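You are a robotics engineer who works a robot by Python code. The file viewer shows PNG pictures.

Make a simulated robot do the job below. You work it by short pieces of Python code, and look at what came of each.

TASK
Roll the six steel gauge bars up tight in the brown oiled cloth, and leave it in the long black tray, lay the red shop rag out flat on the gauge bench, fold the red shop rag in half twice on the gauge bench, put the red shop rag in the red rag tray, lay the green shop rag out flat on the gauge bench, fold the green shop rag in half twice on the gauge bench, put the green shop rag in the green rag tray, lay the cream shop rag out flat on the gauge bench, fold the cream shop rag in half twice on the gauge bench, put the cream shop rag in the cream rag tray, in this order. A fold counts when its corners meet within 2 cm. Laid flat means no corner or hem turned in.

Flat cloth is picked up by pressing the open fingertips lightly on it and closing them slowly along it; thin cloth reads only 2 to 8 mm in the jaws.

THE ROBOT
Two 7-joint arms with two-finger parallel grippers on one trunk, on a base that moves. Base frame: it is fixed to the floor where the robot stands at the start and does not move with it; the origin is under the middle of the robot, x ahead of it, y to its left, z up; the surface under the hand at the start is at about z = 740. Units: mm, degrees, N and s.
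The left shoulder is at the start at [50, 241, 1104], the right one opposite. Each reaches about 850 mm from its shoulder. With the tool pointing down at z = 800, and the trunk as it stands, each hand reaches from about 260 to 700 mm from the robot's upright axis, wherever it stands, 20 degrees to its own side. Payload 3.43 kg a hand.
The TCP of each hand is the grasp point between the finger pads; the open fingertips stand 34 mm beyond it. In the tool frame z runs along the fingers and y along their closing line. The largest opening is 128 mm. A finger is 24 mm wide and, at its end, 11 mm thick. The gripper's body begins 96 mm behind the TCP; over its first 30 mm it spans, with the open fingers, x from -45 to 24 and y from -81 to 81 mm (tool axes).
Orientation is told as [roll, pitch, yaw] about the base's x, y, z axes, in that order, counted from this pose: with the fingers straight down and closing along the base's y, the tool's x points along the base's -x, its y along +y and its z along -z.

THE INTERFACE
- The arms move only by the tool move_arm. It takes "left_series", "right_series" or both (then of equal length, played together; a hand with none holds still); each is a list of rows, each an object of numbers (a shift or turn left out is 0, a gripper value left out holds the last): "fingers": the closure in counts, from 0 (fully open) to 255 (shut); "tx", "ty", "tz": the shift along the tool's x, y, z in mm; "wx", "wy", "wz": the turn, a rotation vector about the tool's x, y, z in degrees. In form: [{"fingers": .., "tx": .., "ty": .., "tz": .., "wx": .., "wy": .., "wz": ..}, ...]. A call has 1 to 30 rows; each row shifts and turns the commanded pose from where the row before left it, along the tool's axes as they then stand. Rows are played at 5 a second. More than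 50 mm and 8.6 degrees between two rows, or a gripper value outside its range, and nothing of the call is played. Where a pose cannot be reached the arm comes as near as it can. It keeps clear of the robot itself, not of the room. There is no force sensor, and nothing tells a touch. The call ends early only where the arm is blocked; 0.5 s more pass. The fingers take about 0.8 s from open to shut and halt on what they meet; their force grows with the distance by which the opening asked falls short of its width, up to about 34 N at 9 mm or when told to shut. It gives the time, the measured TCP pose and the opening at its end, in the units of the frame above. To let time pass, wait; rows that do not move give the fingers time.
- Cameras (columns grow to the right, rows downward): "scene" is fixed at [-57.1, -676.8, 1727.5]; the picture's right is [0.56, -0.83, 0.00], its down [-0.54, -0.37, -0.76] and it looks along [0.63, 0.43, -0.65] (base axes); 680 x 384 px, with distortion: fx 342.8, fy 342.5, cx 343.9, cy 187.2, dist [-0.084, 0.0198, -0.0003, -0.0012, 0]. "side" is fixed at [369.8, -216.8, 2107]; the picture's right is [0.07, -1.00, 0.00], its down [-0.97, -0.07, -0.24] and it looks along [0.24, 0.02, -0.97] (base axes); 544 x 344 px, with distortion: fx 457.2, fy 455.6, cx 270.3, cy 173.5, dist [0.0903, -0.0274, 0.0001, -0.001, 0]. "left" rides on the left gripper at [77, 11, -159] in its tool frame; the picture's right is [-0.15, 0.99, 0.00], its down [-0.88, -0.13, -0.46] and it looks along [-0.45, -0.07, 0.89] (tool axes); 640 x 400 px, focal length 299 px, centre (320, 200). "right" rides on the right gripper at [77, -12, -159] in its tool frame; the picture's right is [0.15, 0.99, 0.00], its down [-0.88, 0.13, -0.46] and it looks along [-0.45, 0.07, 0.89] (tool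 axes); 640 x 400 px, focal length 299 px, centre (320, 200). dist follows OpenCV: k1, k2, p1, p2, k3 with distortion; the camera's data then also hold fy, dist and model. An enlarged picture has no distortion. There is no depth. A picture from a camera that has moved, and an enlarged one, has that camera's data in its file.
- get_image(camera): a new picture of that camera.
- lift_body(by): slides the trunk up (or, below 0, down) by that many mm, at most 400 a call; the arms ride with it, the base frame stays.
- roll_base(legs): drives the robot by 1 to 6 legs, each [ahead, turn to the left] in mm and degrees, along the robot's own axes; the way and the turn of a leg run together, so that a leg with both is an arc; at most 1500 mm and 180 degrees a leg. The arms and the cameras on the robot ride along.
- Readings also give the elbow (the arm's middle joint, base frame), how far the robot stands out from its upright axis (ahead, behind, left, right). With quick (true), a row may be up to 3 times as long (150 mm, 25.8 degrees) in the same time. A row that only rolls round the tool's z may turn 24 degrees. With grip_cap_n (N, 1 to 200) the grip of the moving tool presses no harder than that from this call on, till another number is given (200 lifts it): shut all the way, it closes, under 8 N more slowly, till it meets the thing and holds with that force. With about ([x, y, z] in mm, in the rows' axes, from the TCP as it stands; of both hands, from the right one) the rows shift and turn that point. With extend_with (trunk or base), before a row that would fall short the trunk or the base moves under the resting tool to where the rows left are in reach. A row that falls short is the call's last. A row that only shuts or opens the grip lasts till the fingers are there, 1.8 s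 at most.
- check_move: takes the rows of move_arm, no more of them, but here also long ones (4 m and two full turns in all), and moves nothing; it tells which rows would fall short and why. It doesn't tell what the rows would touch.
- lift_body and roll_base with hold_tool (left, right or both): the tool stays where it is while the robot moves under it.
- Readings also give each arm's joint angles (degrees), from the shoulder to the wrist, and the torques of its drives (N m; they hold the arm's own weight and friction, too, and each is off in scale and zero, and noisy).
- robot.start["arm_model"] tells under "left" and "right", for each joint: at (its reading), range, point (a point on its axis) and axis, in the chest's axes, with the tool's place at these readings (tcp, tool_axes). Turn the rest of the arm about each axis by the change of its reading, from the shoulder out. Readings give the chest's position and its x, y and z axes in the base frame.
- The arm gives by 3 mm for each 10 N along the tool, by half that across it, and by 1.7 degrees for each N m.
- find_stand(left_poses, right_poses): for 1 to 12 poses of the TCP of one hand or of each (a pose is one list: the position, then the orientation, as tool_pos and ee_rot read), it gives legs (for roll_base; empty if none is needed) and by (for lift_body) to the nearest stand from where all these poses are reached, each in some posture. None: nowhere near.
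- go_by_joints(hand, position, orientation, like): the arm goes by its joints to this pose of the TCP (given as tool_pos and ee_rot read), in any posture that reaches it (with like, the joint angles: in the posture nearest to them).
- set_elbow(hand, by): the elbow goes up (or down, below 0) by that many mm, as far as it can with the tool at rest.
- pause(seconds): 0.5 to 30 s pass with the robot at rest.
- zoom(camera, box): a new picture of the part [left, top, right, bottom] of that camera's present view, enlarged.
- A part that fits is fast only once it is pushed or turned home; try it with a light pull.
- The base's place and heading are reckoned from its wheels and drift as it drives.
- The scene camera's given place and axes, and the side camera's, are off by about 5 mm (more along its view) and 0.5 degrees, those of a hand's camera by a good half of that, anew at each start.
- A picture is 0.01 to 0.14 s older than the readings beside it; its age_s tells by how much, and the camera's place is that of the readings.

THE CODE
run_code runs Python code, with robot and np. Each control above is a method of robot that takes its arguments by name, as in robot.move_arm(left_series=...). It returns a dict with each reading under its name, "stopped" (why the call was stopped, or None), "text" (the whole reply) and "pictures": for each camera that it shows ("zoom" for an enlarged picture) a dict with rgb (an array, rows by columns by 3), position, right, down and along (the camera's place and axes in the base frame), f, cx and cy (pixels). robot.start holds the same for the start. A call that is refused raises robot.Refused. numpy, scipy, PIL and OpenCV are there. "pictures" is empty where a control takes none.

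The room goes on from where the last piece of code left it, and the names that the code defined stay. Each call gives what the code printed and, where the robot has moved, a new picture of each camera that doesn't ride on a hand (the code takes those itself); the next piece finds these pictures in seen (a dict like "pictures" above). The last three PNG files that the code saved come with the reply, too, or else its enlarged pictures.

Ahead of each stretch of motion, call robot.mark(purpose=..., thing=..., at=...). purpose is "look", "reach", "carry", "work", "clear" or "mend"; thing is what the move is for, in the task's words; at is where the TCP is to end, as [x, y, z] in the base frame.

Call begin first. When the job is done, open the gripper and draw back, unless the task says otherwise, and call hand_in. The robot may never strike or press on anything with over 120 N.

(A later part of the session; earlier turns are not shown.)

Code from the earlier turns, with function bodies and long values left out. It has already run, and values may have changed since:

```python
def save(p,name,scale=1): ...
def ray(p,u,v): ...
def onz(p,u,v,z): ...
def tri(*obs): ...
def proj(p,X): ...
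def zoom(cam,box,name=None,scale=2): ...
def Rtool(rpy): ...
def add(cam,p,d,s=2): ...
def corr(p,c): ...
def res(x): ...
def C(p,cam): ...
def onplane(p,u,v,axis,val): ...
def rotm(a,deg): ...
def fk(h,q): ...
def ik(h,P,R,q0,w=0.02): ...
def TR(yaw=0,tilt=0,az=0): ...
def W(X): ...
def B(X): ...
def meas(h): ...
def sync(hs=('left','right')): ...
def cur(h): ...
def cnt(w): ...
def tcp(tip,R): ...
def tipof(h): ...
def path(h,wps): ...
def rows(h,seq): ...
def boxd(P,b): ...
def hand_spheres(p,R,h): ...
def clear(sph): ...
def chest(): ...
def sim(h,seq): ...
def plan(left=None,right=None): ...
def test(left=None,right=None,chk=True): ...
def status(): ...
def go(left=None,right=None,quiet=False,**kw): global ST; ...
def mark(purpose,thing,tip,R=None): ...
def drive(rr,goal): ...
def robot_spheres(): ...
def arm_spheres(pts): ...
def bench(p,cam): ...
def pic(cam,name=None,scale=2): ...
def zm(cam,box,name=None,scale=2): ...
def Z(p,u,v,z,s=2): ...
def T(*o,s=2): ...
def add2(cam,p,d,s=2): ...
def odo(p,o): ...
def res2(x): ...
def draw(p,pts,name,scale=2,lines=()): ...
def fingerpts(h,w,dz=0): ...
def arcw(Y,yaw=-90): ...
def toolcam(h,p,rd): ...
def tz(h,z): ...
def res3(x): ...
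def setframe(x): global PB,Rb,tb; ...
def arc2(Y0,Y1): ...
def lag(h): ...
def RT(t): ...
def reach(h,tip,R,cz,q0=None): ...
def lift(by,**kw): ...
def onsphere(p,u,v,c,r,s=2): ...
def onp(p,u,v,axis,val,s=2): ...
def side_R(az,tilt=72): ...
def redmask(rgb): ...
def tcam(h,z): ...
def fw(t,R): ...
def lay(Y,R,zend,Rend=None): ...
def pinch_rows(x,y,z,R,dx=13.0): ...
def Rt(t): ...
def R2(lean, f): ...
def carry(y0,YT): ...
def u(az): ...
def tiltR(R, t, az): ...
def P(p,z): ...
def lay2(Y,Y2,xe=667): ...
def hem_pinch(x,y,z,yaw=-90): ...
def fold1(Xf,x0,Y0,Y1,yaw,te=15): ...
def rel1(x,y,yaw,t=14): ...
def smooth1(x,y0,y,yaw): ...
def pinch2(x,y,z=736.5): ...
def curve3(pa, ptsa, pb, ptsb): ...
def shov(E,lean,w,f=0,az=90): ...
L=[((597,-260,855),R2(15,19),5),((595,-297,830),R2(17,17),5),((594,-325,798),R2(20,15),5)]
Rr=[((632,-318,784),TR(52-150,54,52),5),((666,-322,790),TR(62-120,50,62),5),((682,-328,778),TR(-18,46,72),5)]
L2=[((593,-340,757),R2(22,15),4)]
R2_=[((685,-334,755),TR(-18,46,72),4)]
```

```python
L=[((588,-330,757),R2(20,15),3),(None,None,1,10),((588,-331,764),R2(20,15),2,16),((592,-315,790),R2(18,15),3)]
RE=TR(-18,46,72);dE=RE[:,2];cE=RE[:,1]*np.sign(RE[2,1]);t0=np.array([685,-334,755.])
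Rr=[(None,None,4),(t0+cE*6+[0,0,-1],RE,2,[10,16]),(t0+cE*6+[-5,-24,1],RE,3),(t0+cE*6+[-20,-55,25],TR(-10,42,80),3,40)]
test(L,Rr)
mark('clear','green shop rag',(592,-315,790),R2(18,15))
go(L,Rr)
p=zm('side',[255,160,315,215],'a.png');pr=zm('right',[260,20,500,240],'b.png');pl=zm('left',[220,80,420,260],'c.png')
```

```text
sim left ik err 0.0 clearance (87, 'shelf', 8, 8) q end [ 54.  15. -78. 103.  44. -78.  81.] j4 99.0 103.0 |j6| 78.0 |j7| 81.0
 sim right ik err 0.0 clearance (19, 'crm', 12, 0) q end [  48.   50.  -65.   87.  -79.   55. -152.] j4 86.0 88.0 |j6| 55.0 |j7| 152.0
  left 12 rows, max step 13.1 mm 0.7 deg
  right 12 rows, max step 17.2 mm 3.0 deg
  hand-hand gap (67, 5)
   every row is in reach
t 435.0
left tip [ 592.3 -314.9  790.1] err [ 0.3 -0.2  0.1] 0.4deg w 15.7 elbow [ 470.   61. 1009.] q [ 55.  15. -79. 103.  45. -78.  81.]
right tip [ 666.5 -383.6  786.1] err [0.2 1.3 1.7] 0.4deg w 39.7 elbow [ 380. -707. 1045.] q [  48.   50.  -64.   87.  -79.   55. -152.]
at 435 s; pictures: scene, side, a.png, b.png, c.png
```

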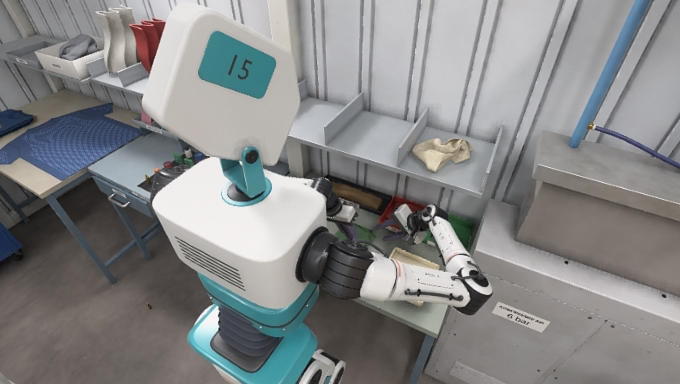

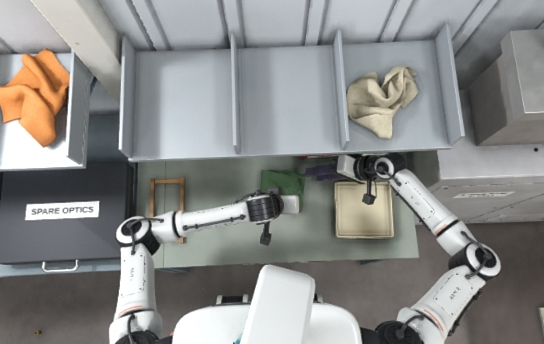

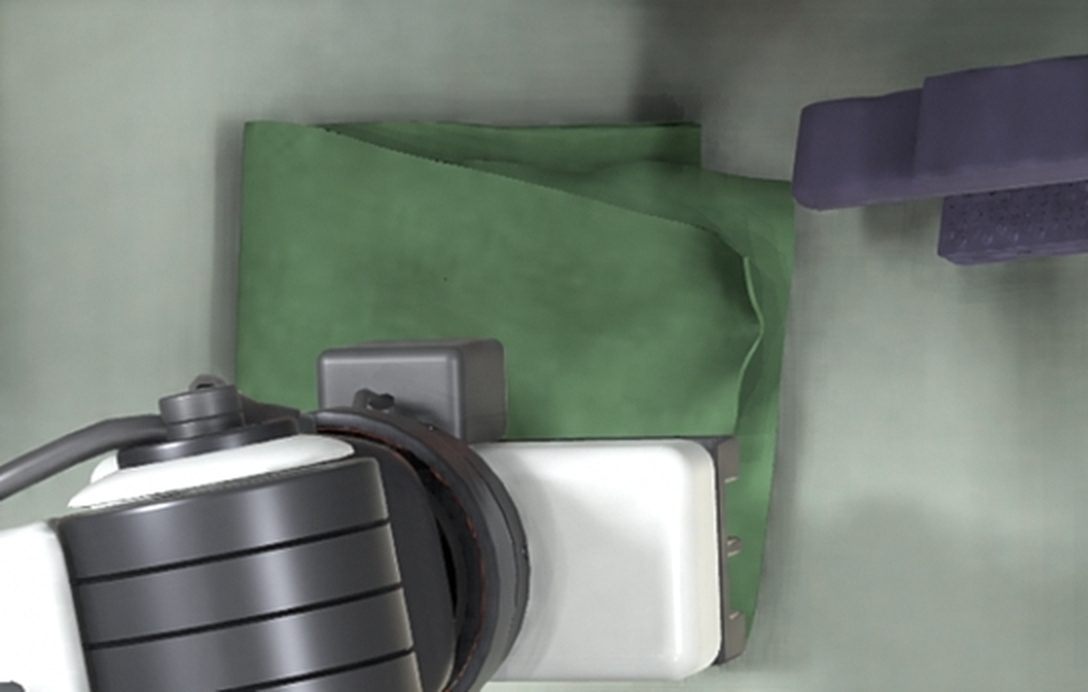

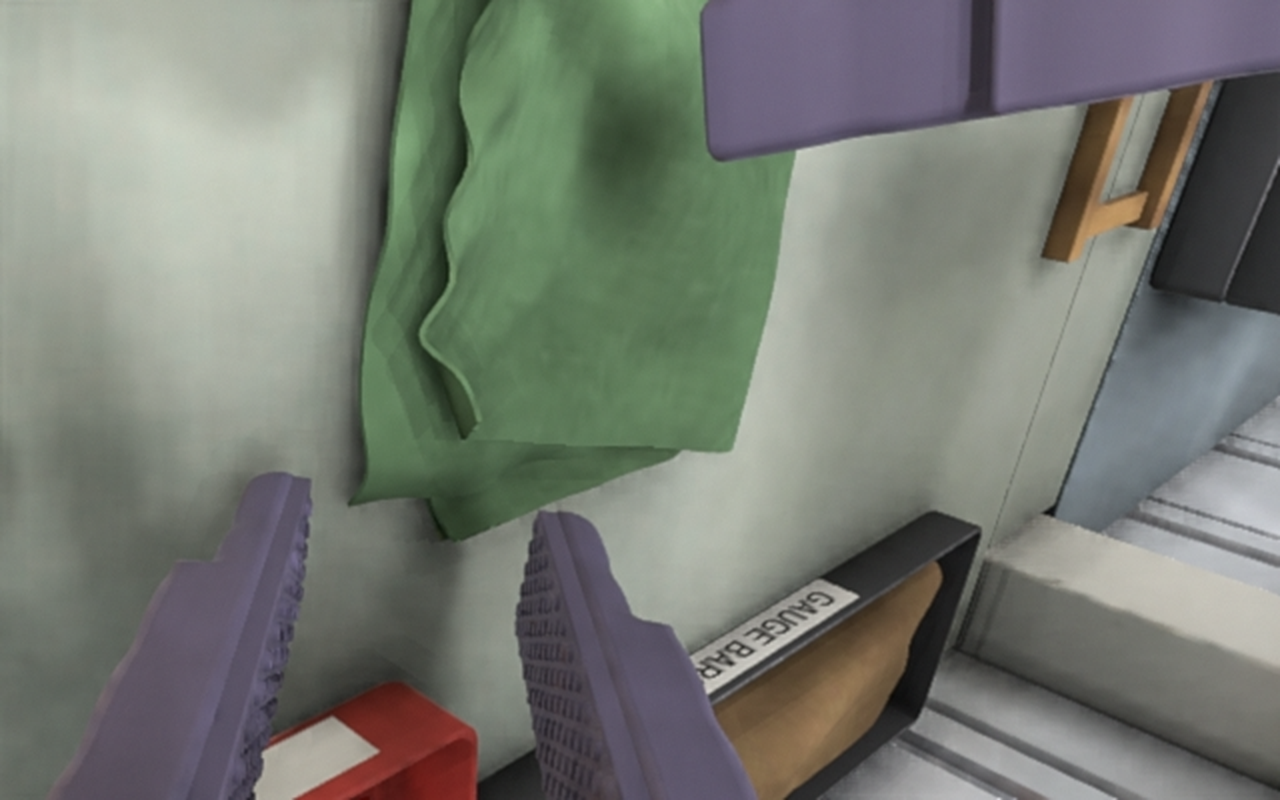

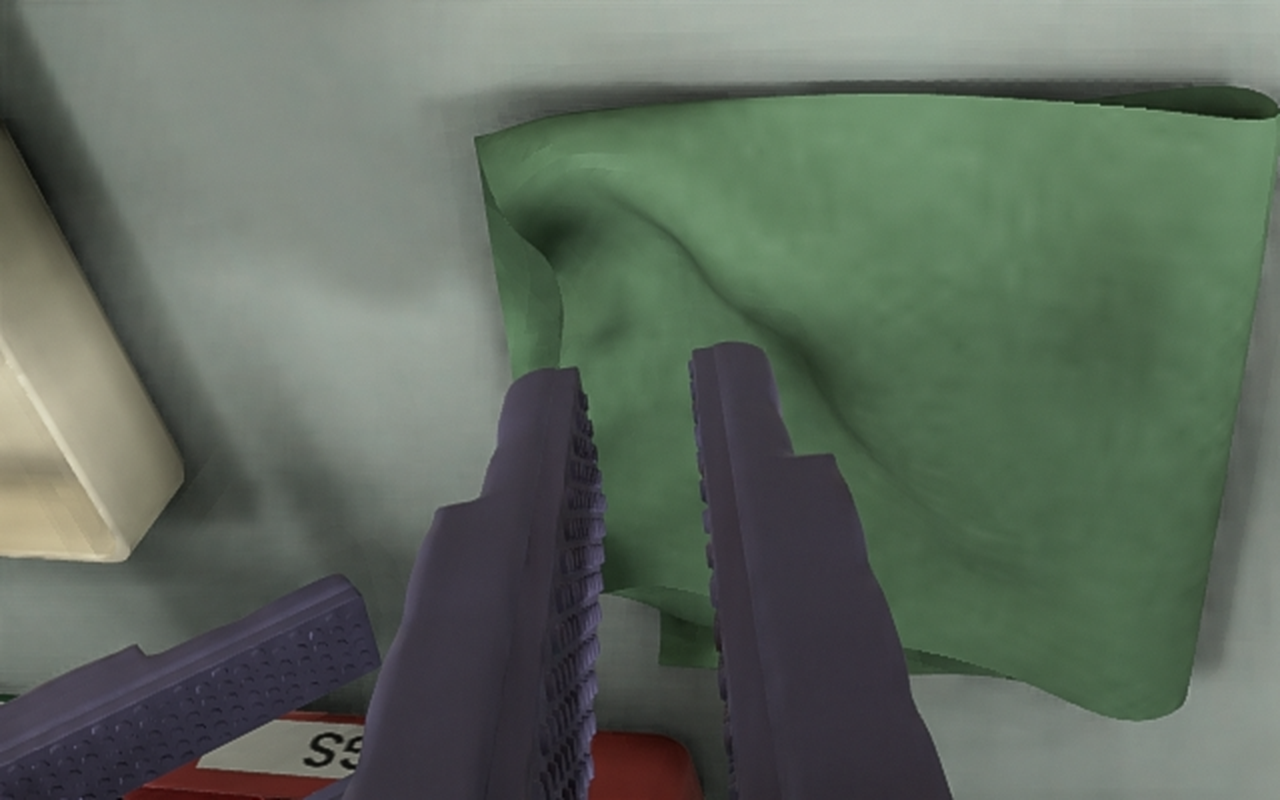

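```python
pr2=zm('right',[305,110,385,180],'a.png');p2=zm('side',[283,165,308,195],'b.png');sc2=zm('scene',[355,226,378,246],'c.png')
print('3rd',T((p,794,183),(pr,350,504)),'2nd',T((p,700,125),(pr,452,540)))
print('4th hem');curve3(p,[(737,420),(742,380),(755,345),(762,325),(752,295),(745,258)],pr,[(466,160),(447,215),(451,280),(422,340),(445,365),(465,385),(478,420)])
print('4th far hem',[Z(p,*q,750) for q in((700,226),(600,200),(500,174),(400,150))],'3rd far',[Z(p,*q,748) for q in((740,176),(650,161),(520,163))])
print('spine',Z(p,246,125,750),Z(p,237,380,750),Z(pl,1277,105,750),'near corner',Z(pl,476,137,750))
```

```text
3rd (array([ 678.5, -367.7,  744.5]), array([0.7, 0.7])) 2nd (array([ 691.8, -344.5,  754.1]), array([0.7, 0.7]))
4th hem
(737, 420) [ 617.8 -350.   755.6] [0. 0.]
(742, 380) [ 627.  -351.5  758.5] [0. 0.]
(755, 345) [ 635.8 -355.2  757.2] [0.1 0.1]
(762, 325) [ 640.5 -357.1  758.5] [0. 0.]
(752, 295) [ 646.4 -354.5  766.1] [0. 0.]
(745, 258) [ 654.4 -352.9  769.4] [0.5 0.5]
4th far hem [array([ 667.9, -343.8,  750. ]), array([ 675.4, -319.5,  750. ]), array([ 682.9, -295.2,  750. ]), array([ 689.9, -270.8,  750. ])] 3rd far [array([ 680.6, -354.4,  748. ]), array([ 685.3, -332.4,  748. ]), array([ 686. , -300.3,  748. ])]
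spine [ 697.7 -233.1  750. ] [ 633.5 -228.8  750. ] [ 569.2 -224.4  750. ] near corner [ 561.8 -348.1  750. ]
at 435 s; pictures: a.png, b.png, c.png
```

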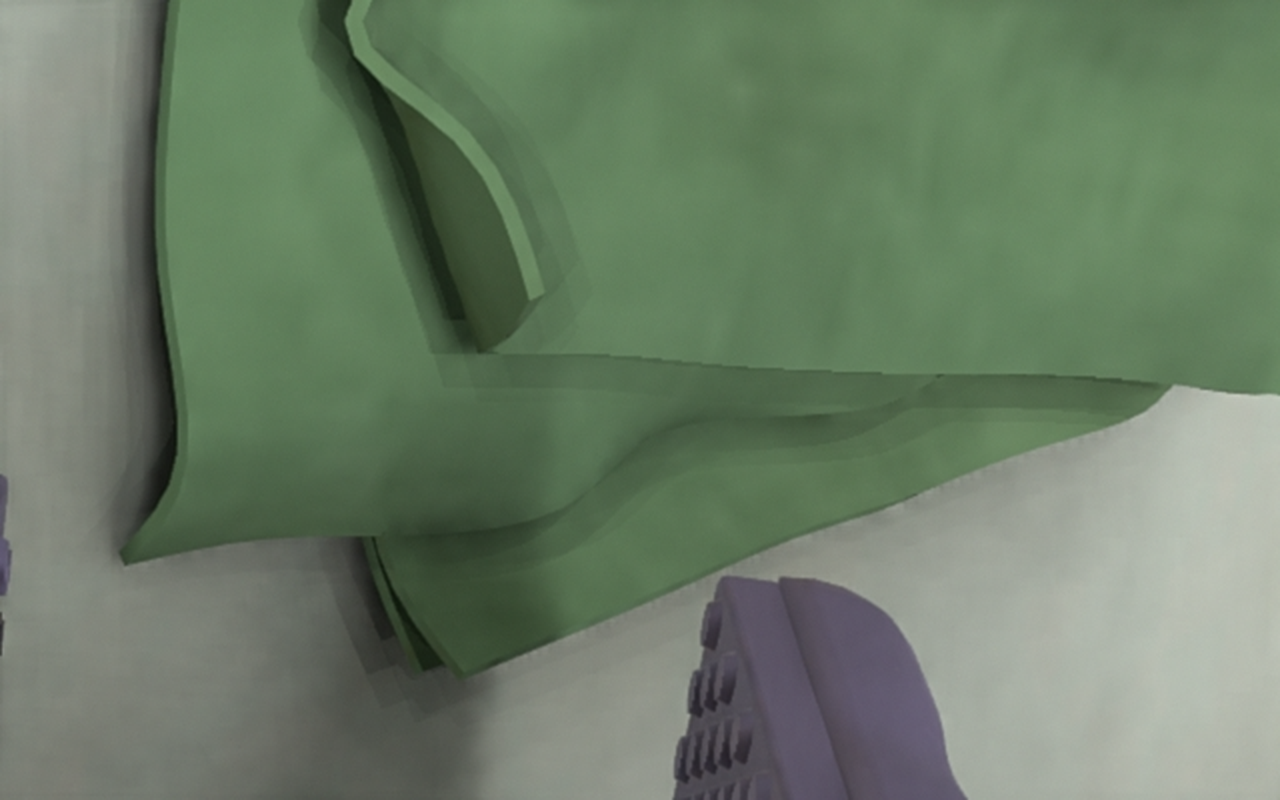

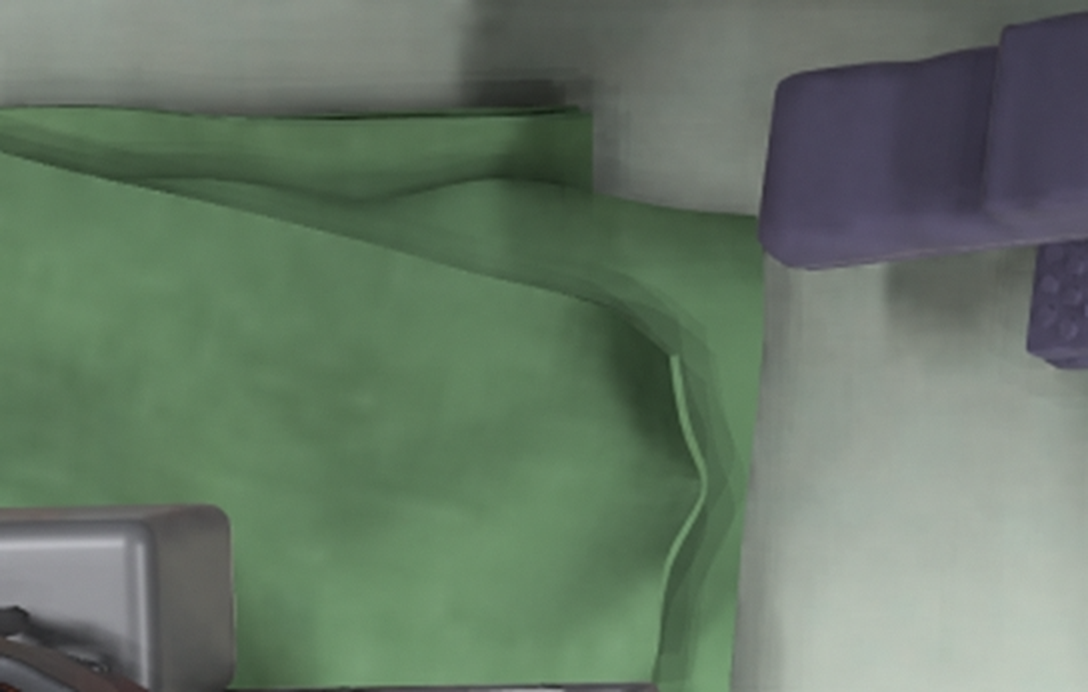

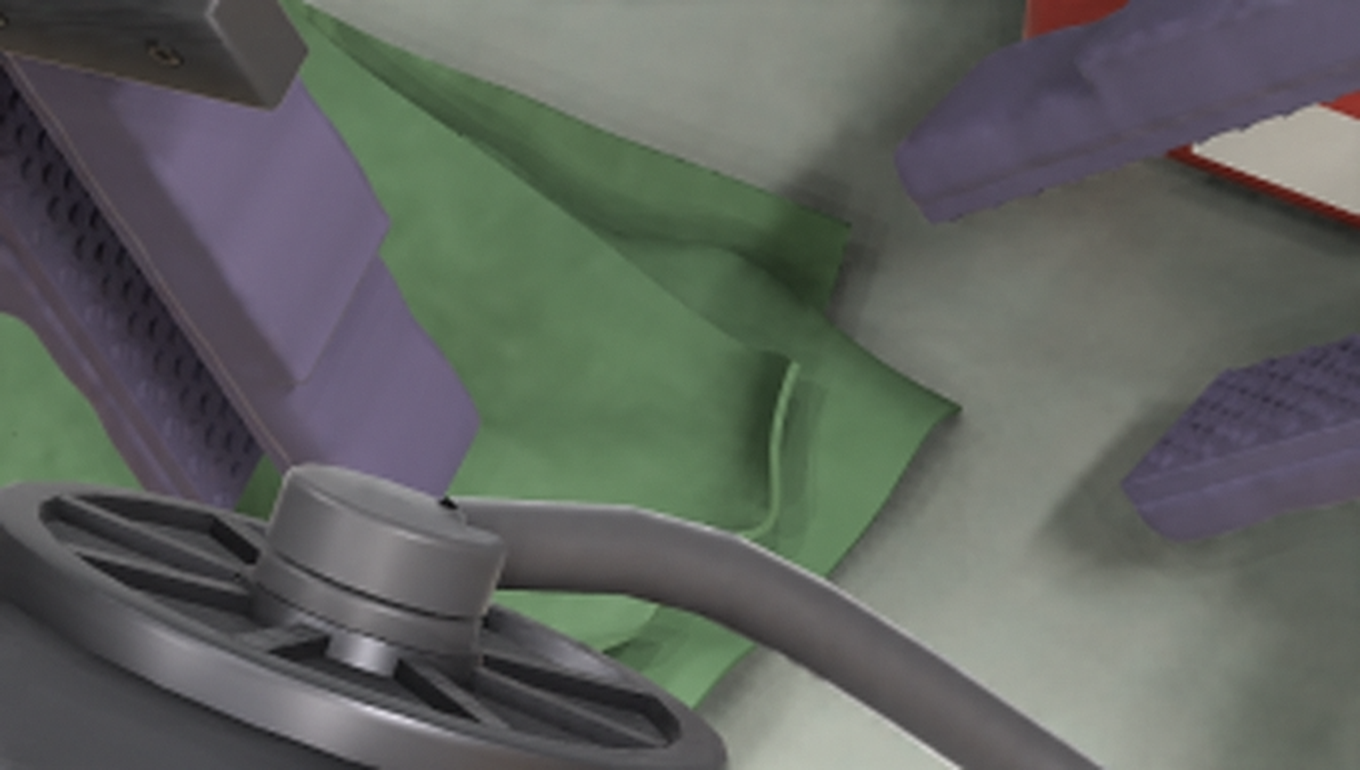

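```python
L=[((586,-260,795),R2(20,15),3,30),((582,-215,795),R2(20,15),3,40)]
Rr=[((655,-385,785),R2(-22,0),4,46),((650,-366,775),R2(-3,0),4),((650,-366,742),R2(-3,0),4),((668,-366,742),R2(-3,0),6)]
test(L,Rr)
```

```text
sim left ik err 0.0 clearance (88, 'shelf', 8, 0) q end [ 52.  36. -76. 118.  49. -72.  75.] j4 106.0 118.0 |j6| 77.0 |j7| 80.0
 sim right ik err 0.0 clearance (13, 'shelf', 28, 6) q end [  65.   27.  -83.   80. -109.   79. -127.] j4 80.0 91.0 |j6| 83.0 |j7| 148.0
  left 18 rows, max step 21.4 mm 0.7 deg
  right 18 rows, max step 11.1 mm 5.6 deg
  hand-hand gap (85, 7)
   every row is in reach
at 435 s; pictures: scene, side
```

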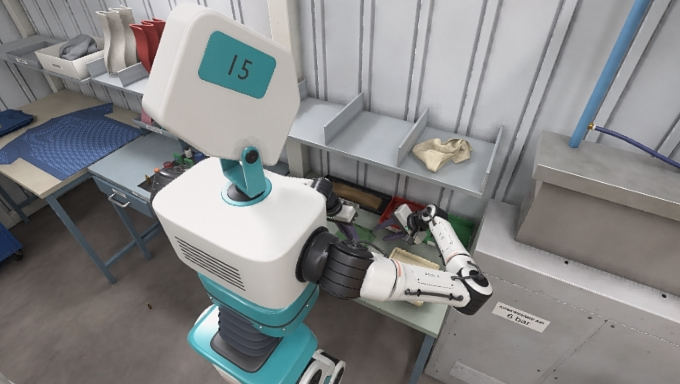

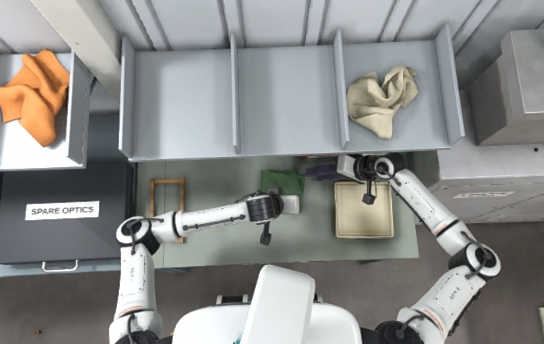

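```python
Rr=[((655,-380,777),R2(-28,0),3,46),((650,-364,769),R2(-16,0),3),((650,-364.5,754),R2(-3,0),3),((650,-365,742),R2(-3,0),3),((668,-365,742),R2(-3,0),6)]
test(L,Rr,chk=False)
mark('mend','green shop rag',(668,-365,742),R2(-3,0))
go(L,Rr)
sc=zm('scene',[345,215,385,250],'a.png');pr=zm('right',[220,60,420,240],'b.png');pl=zm('left',[120,100,320,260],'c.png')
```

```text
sim left ik err 0.0 clearance (88, 'shelf', 8, 0) q end [ 52.  36. -76. 118.  49. -72.  75.] j4 106.0 118.0 |j6| 77.0 |j7| 80.0
 sim right ik err 0.0 clearance (29, 'shelf', 28, 6) q end [  65.   27.  -83.   80. -110.   79. -127.] j4 80.0 90.0 |j6| 80.0 |j7| 150.0
  left 18 rows, max step 21.4 mm 0.7 deg
  right 18 rows, max step 9.7 mm 5.7 deg
  hand-hand gap (92, 0)
t 438.9
left tip [ 582.2 -214.8  797.2] err [0.1 0.  2.2] 0.4deg w 40.5 elbow [ 431.  162. 1020.] q [ 51.  35. -75. 118.  49. -74.  75.]
right tip [ 667.3 -363.9  743. ] err [-0.5  0.9  1. ] 0.6deg w 46.1 elbow [ 477. -608. 1066.] q [  65.   27.  -84.   80. -109.   79. -127.]
at 439 s; pictures: scene, side, a.png, b.png, c.png
```

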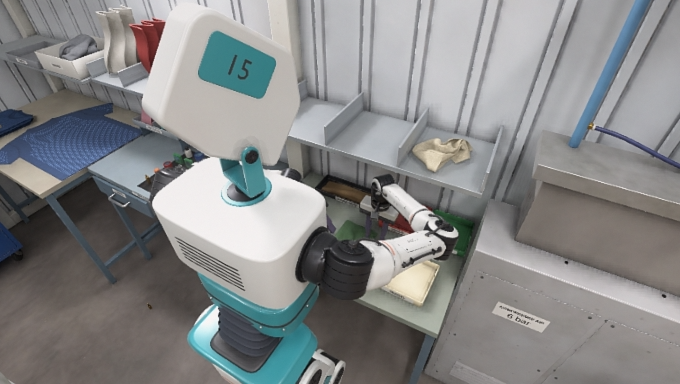

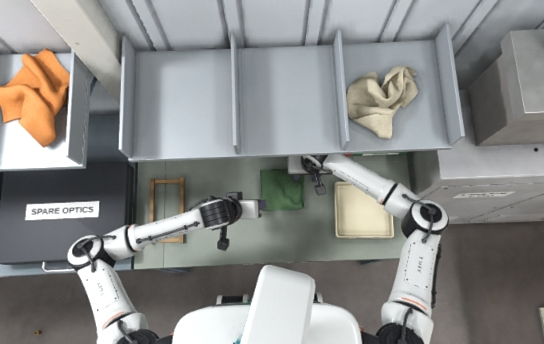

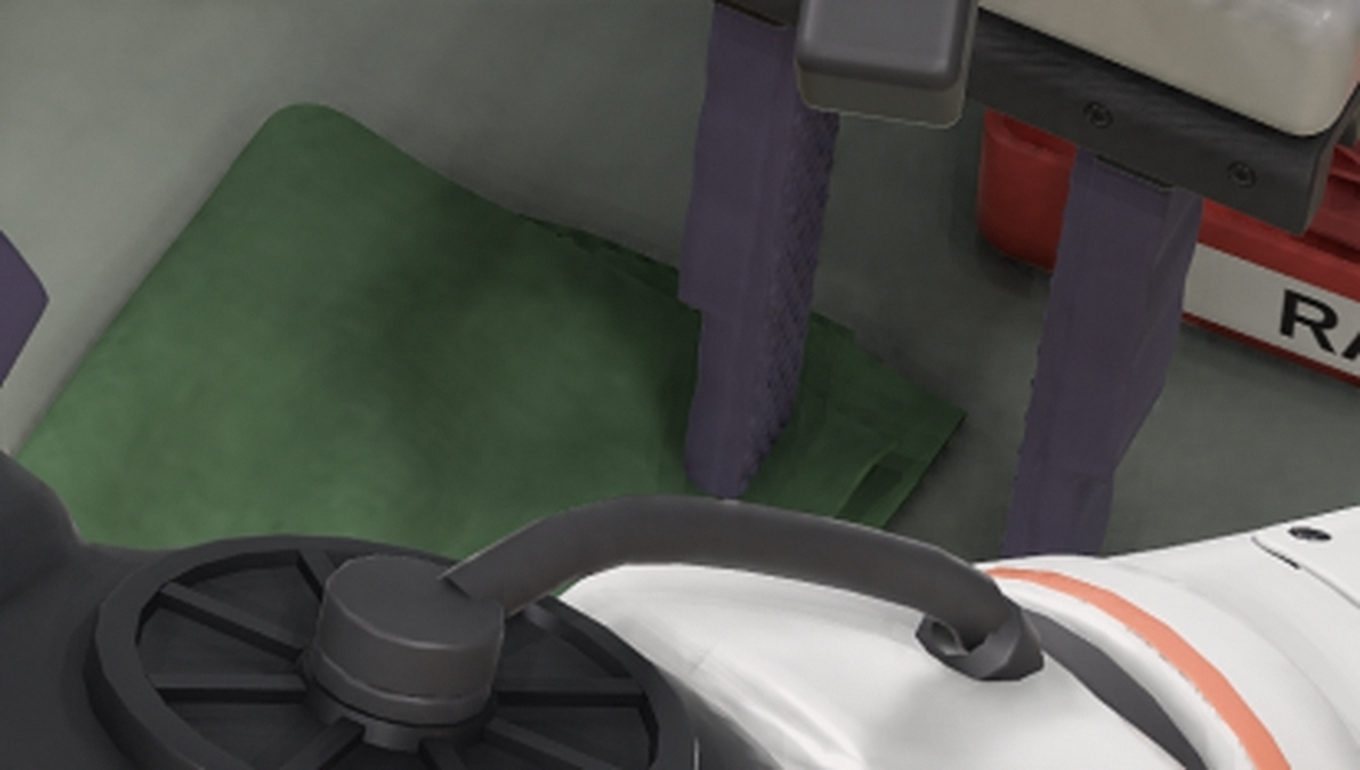

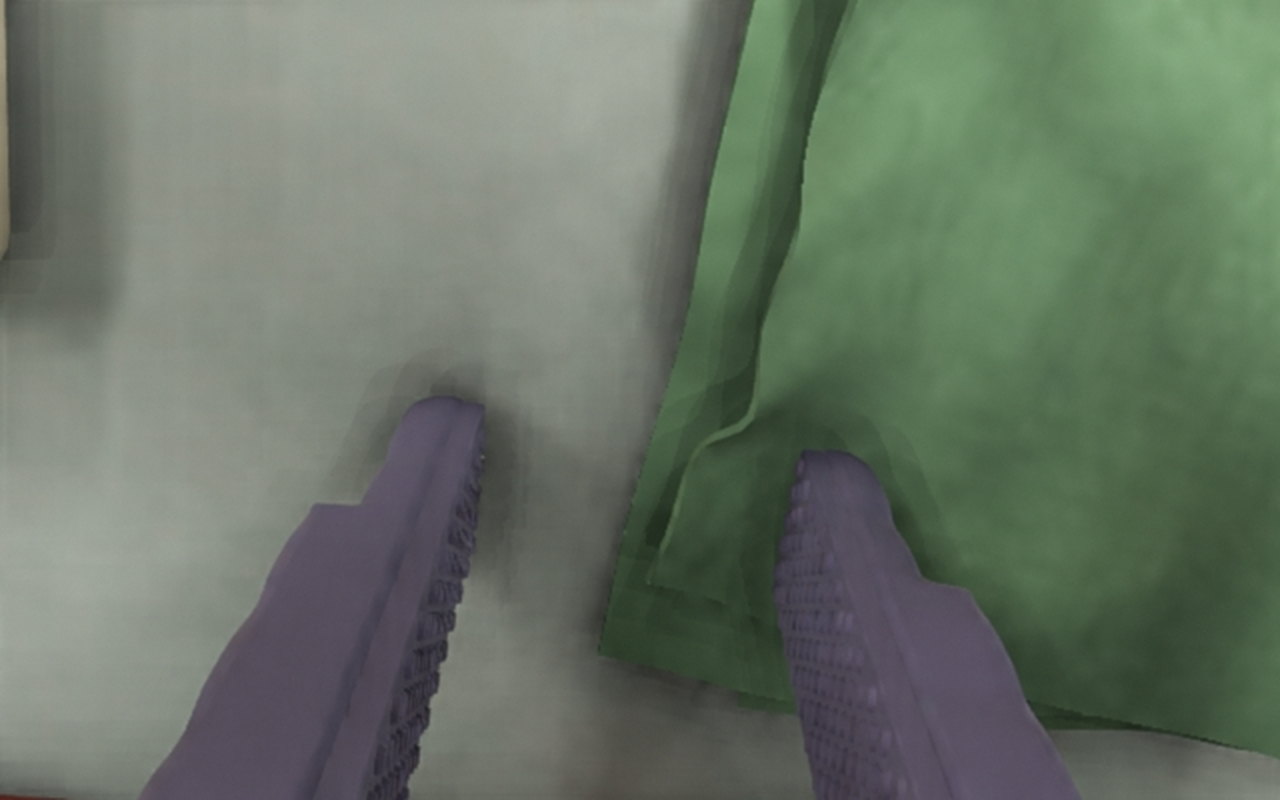

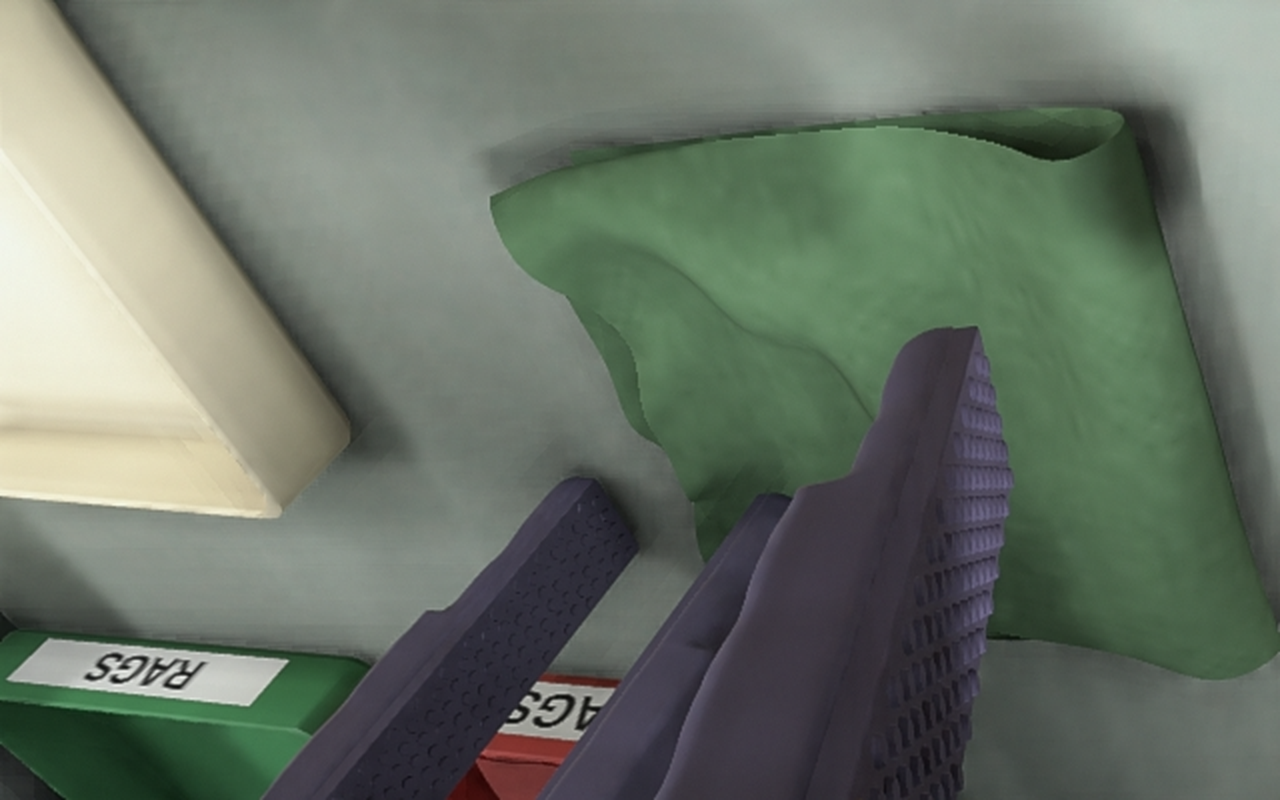

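```python
print('3rd',T((sc,966,413),(pr,600,654)),'4th',T((sc,896,438),(pr,650,584)))
print('3rd hem',[Z(pr,*q,744).round(1) for q in((620,550),(645,460),(670,370),(695,280))])
p=zm('side',[255,160,315,215],'a.png');pr2=zm('right',[300,160,360,220],'b.png')
```

```text
3rd (array([ 696.3, -366.8,  741.5]), array([0.9, 0.9])) 4th (array([ 678.1, -361.5,  750.8]), array([0.5, 0.5]))
3rd hem [array([ 675.7, -365.6,  744. ]), array([ 660.5, -363.9,  744. ]), array([ 646.3, -362.2,  744. ]), array([ 632.9, -360.7,  744. ])]
at 439 s; pictures: a.png, b.png
```

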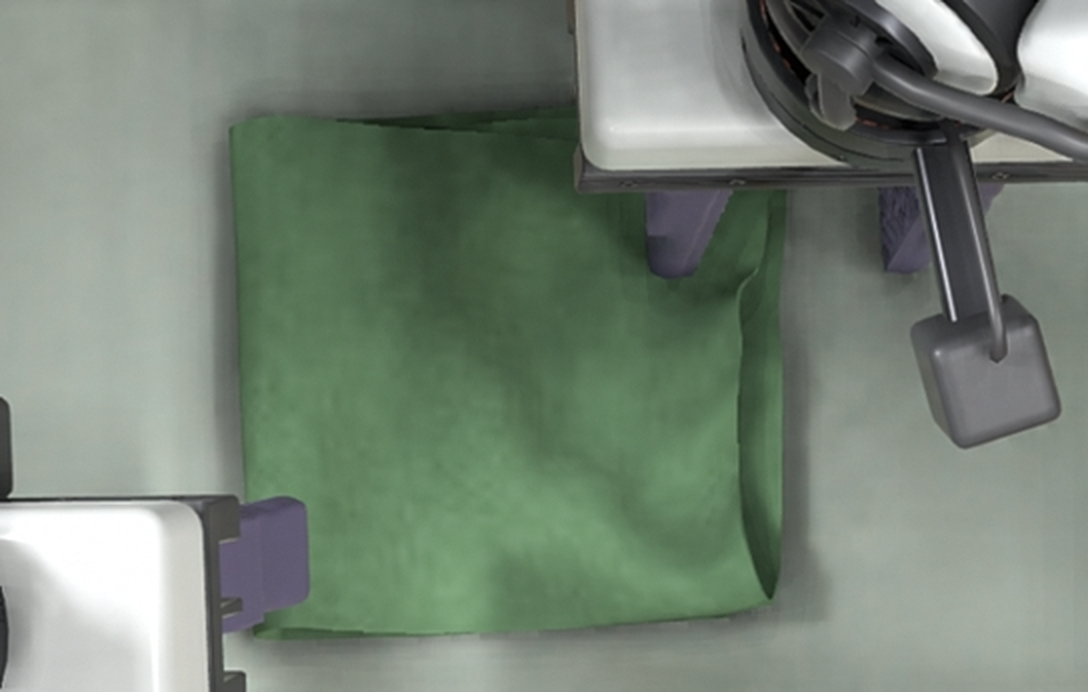

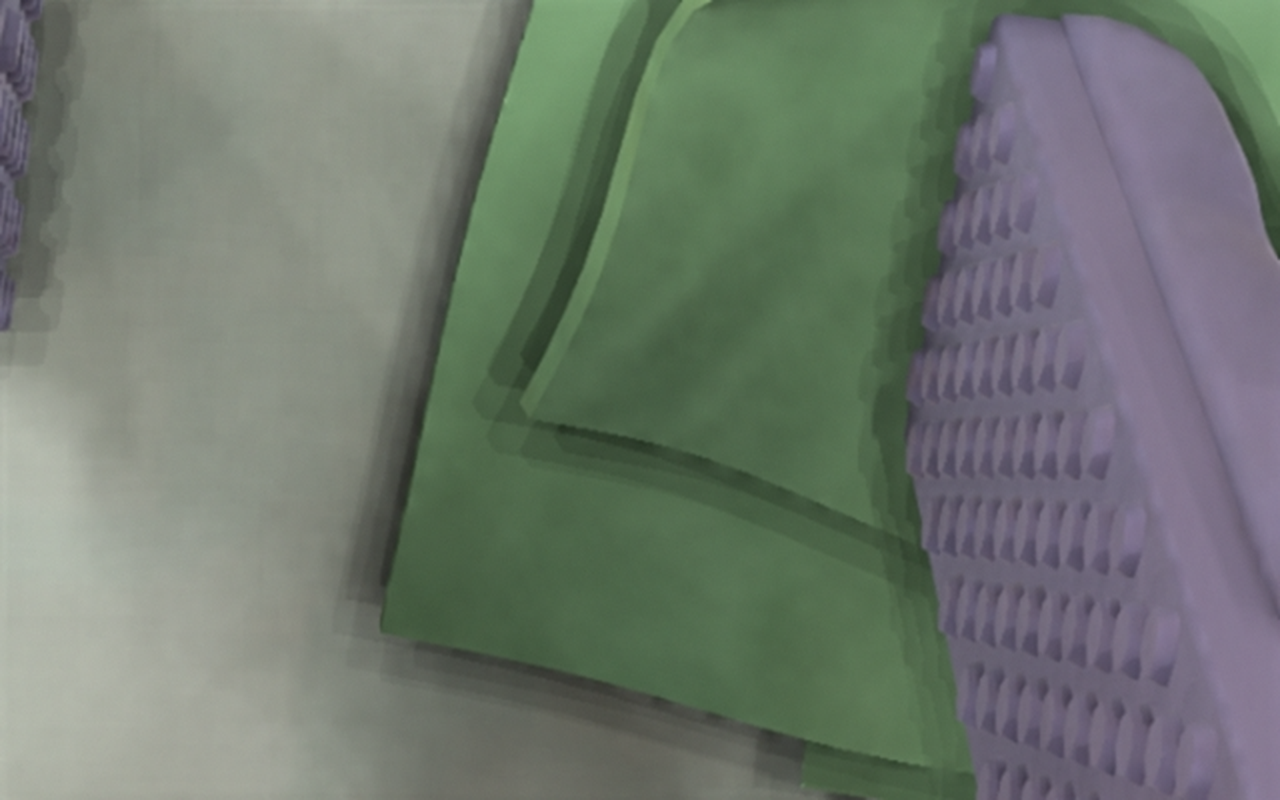

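```python
print('lower corner',Z(pr2,805,785,743),Z(pr2,805,785,750))
def inner(E,lean,w,f=0):
    R=R2(lean,f);c=R[:,1]*np.sign(R[1,1]);return (np.array(E,float)-c*w/2,R)
Rr=[(*inner((668,-342,743.6),8,46),2),(None,None,1,39),(*inner((668,-342,744),8,3),6,[32,25,18,11,0,0]),(None,None,1),((670,-343.5,753),R2(2,0),2)]
test(None,Rr,chk=False)
go(None,Rr)
sc=zm('scene',[345,215,385,250],'a.png');pr=zm('right',[220,60,420,240],'b.png');p=zm('side',[255,160,315,215],'c.png')
```

```text
lower corner [ 702.2 -341.7  743. ] [ 698.2 -343.3  750. ]
 sim right ik err 0.0 clearance (25, 'shelf', 26, 11) q end [  67.   20.  -85.   77. -111.   84. -123.] j4 73.0 78.0 |j6| 87.0 |j7| 124.0
  right 12 rows, max step 5.3 mm 5.5 deg
  hand-hand gap (60, 8)
t 442.5
left tip [ 582.3 -214.7  797. ] err [0.2 0.1 2.1] 0.3deg w 40.5 elbow [ 431.  162. 1020.] q [ 51.  35. -75. 118.  49. -74.  75.]
right tip [ 669.6 -342.1  753.7] err [-0.3  1.5  0.7] 0.4deg w 1.8 elbow [ 494. -570. 1071.] q [  68.   20.  -86.   77. -110.   84. -123.]
at 443 s; pictures: scene, side, a.png, b.png, c.png
```

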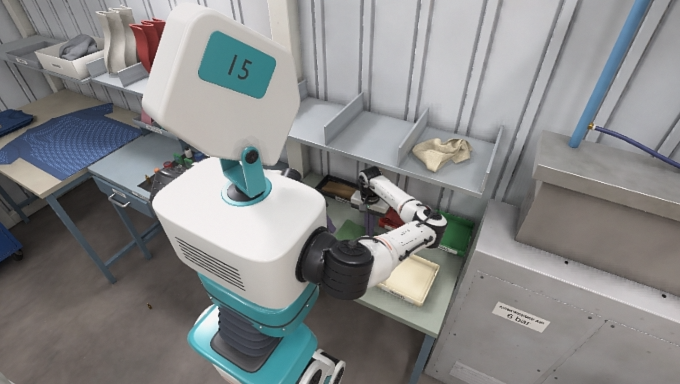

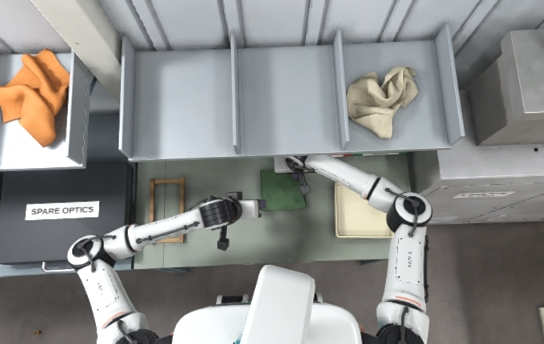

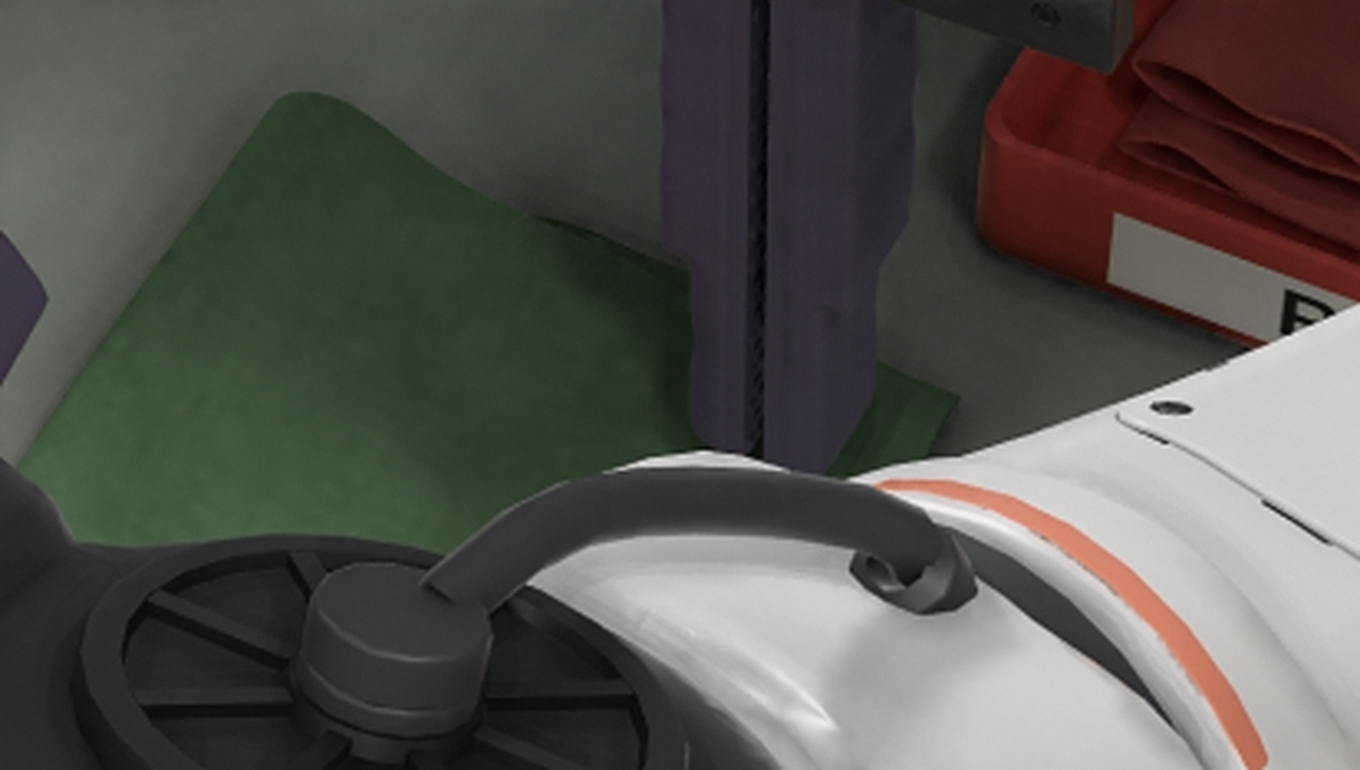

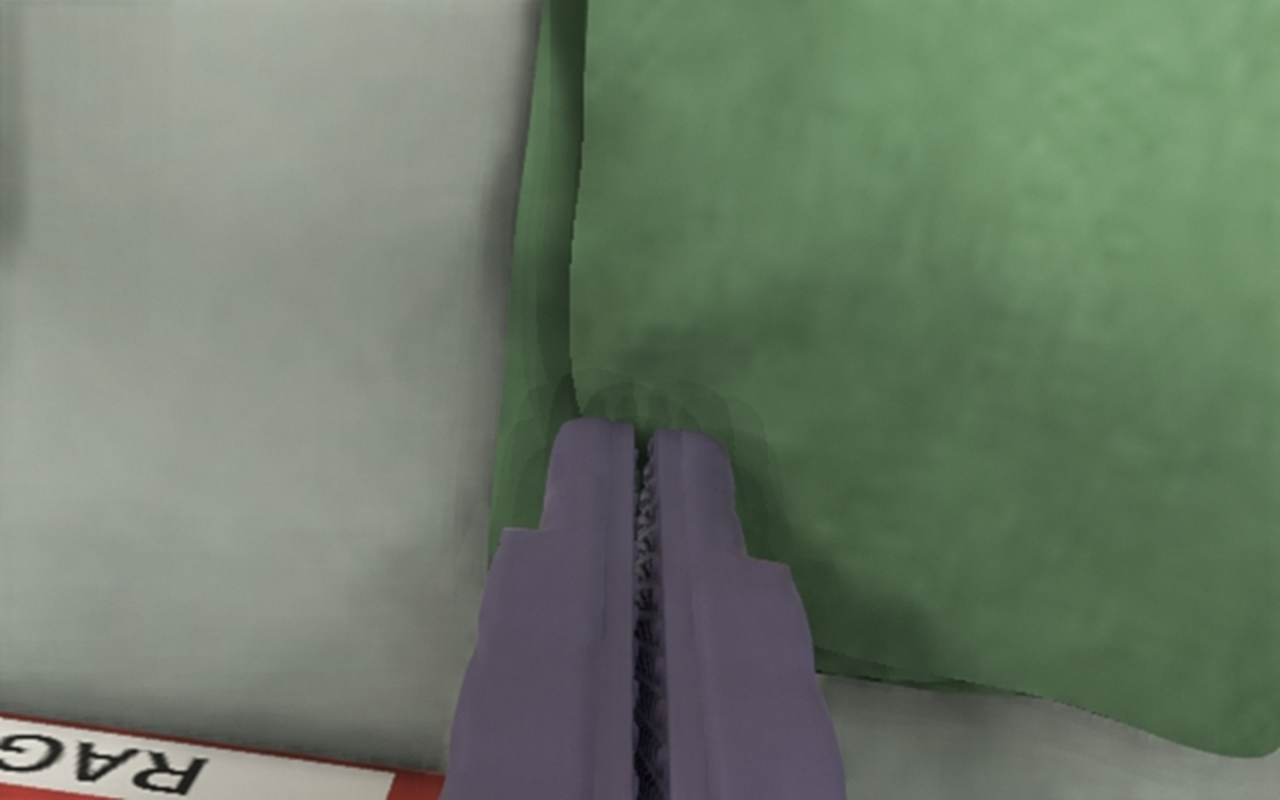

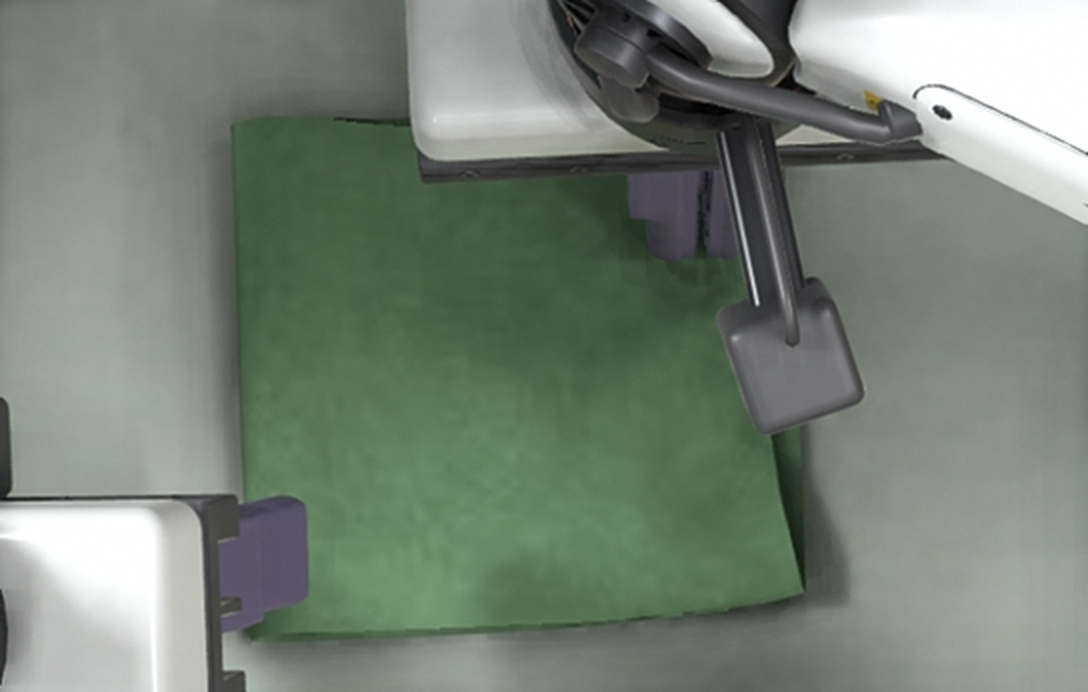

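```python
go(None,[((687,-344,754),R2(-4,0),4)])
sc=zm('scene',[345,215,385,250],'a.png');pr=zm('right',[220,60,420,240],'b.png');pl=zm('left',[120,100,320,260],'c.png')
```

```text
t 443.8
left tip [ 582.2 -214.8  797. ] err [ 0.2 -0.   2.1] 0.3deg w 40.5 elbow [ 431.  162. 1020.] q [ 51.  35. -75. 118.  49. -74.  75.]
right tip [ 687.3 -341.5  755. ] err [0.3 2.6 1. ] 0.2deg w 1.8 elbow [ 487. -579. 1070.] q [  67.   22.  -83.   74. -108.   80. -129.]
at 444 s; pictures: scene, side, a.png, b.png, c.png
```

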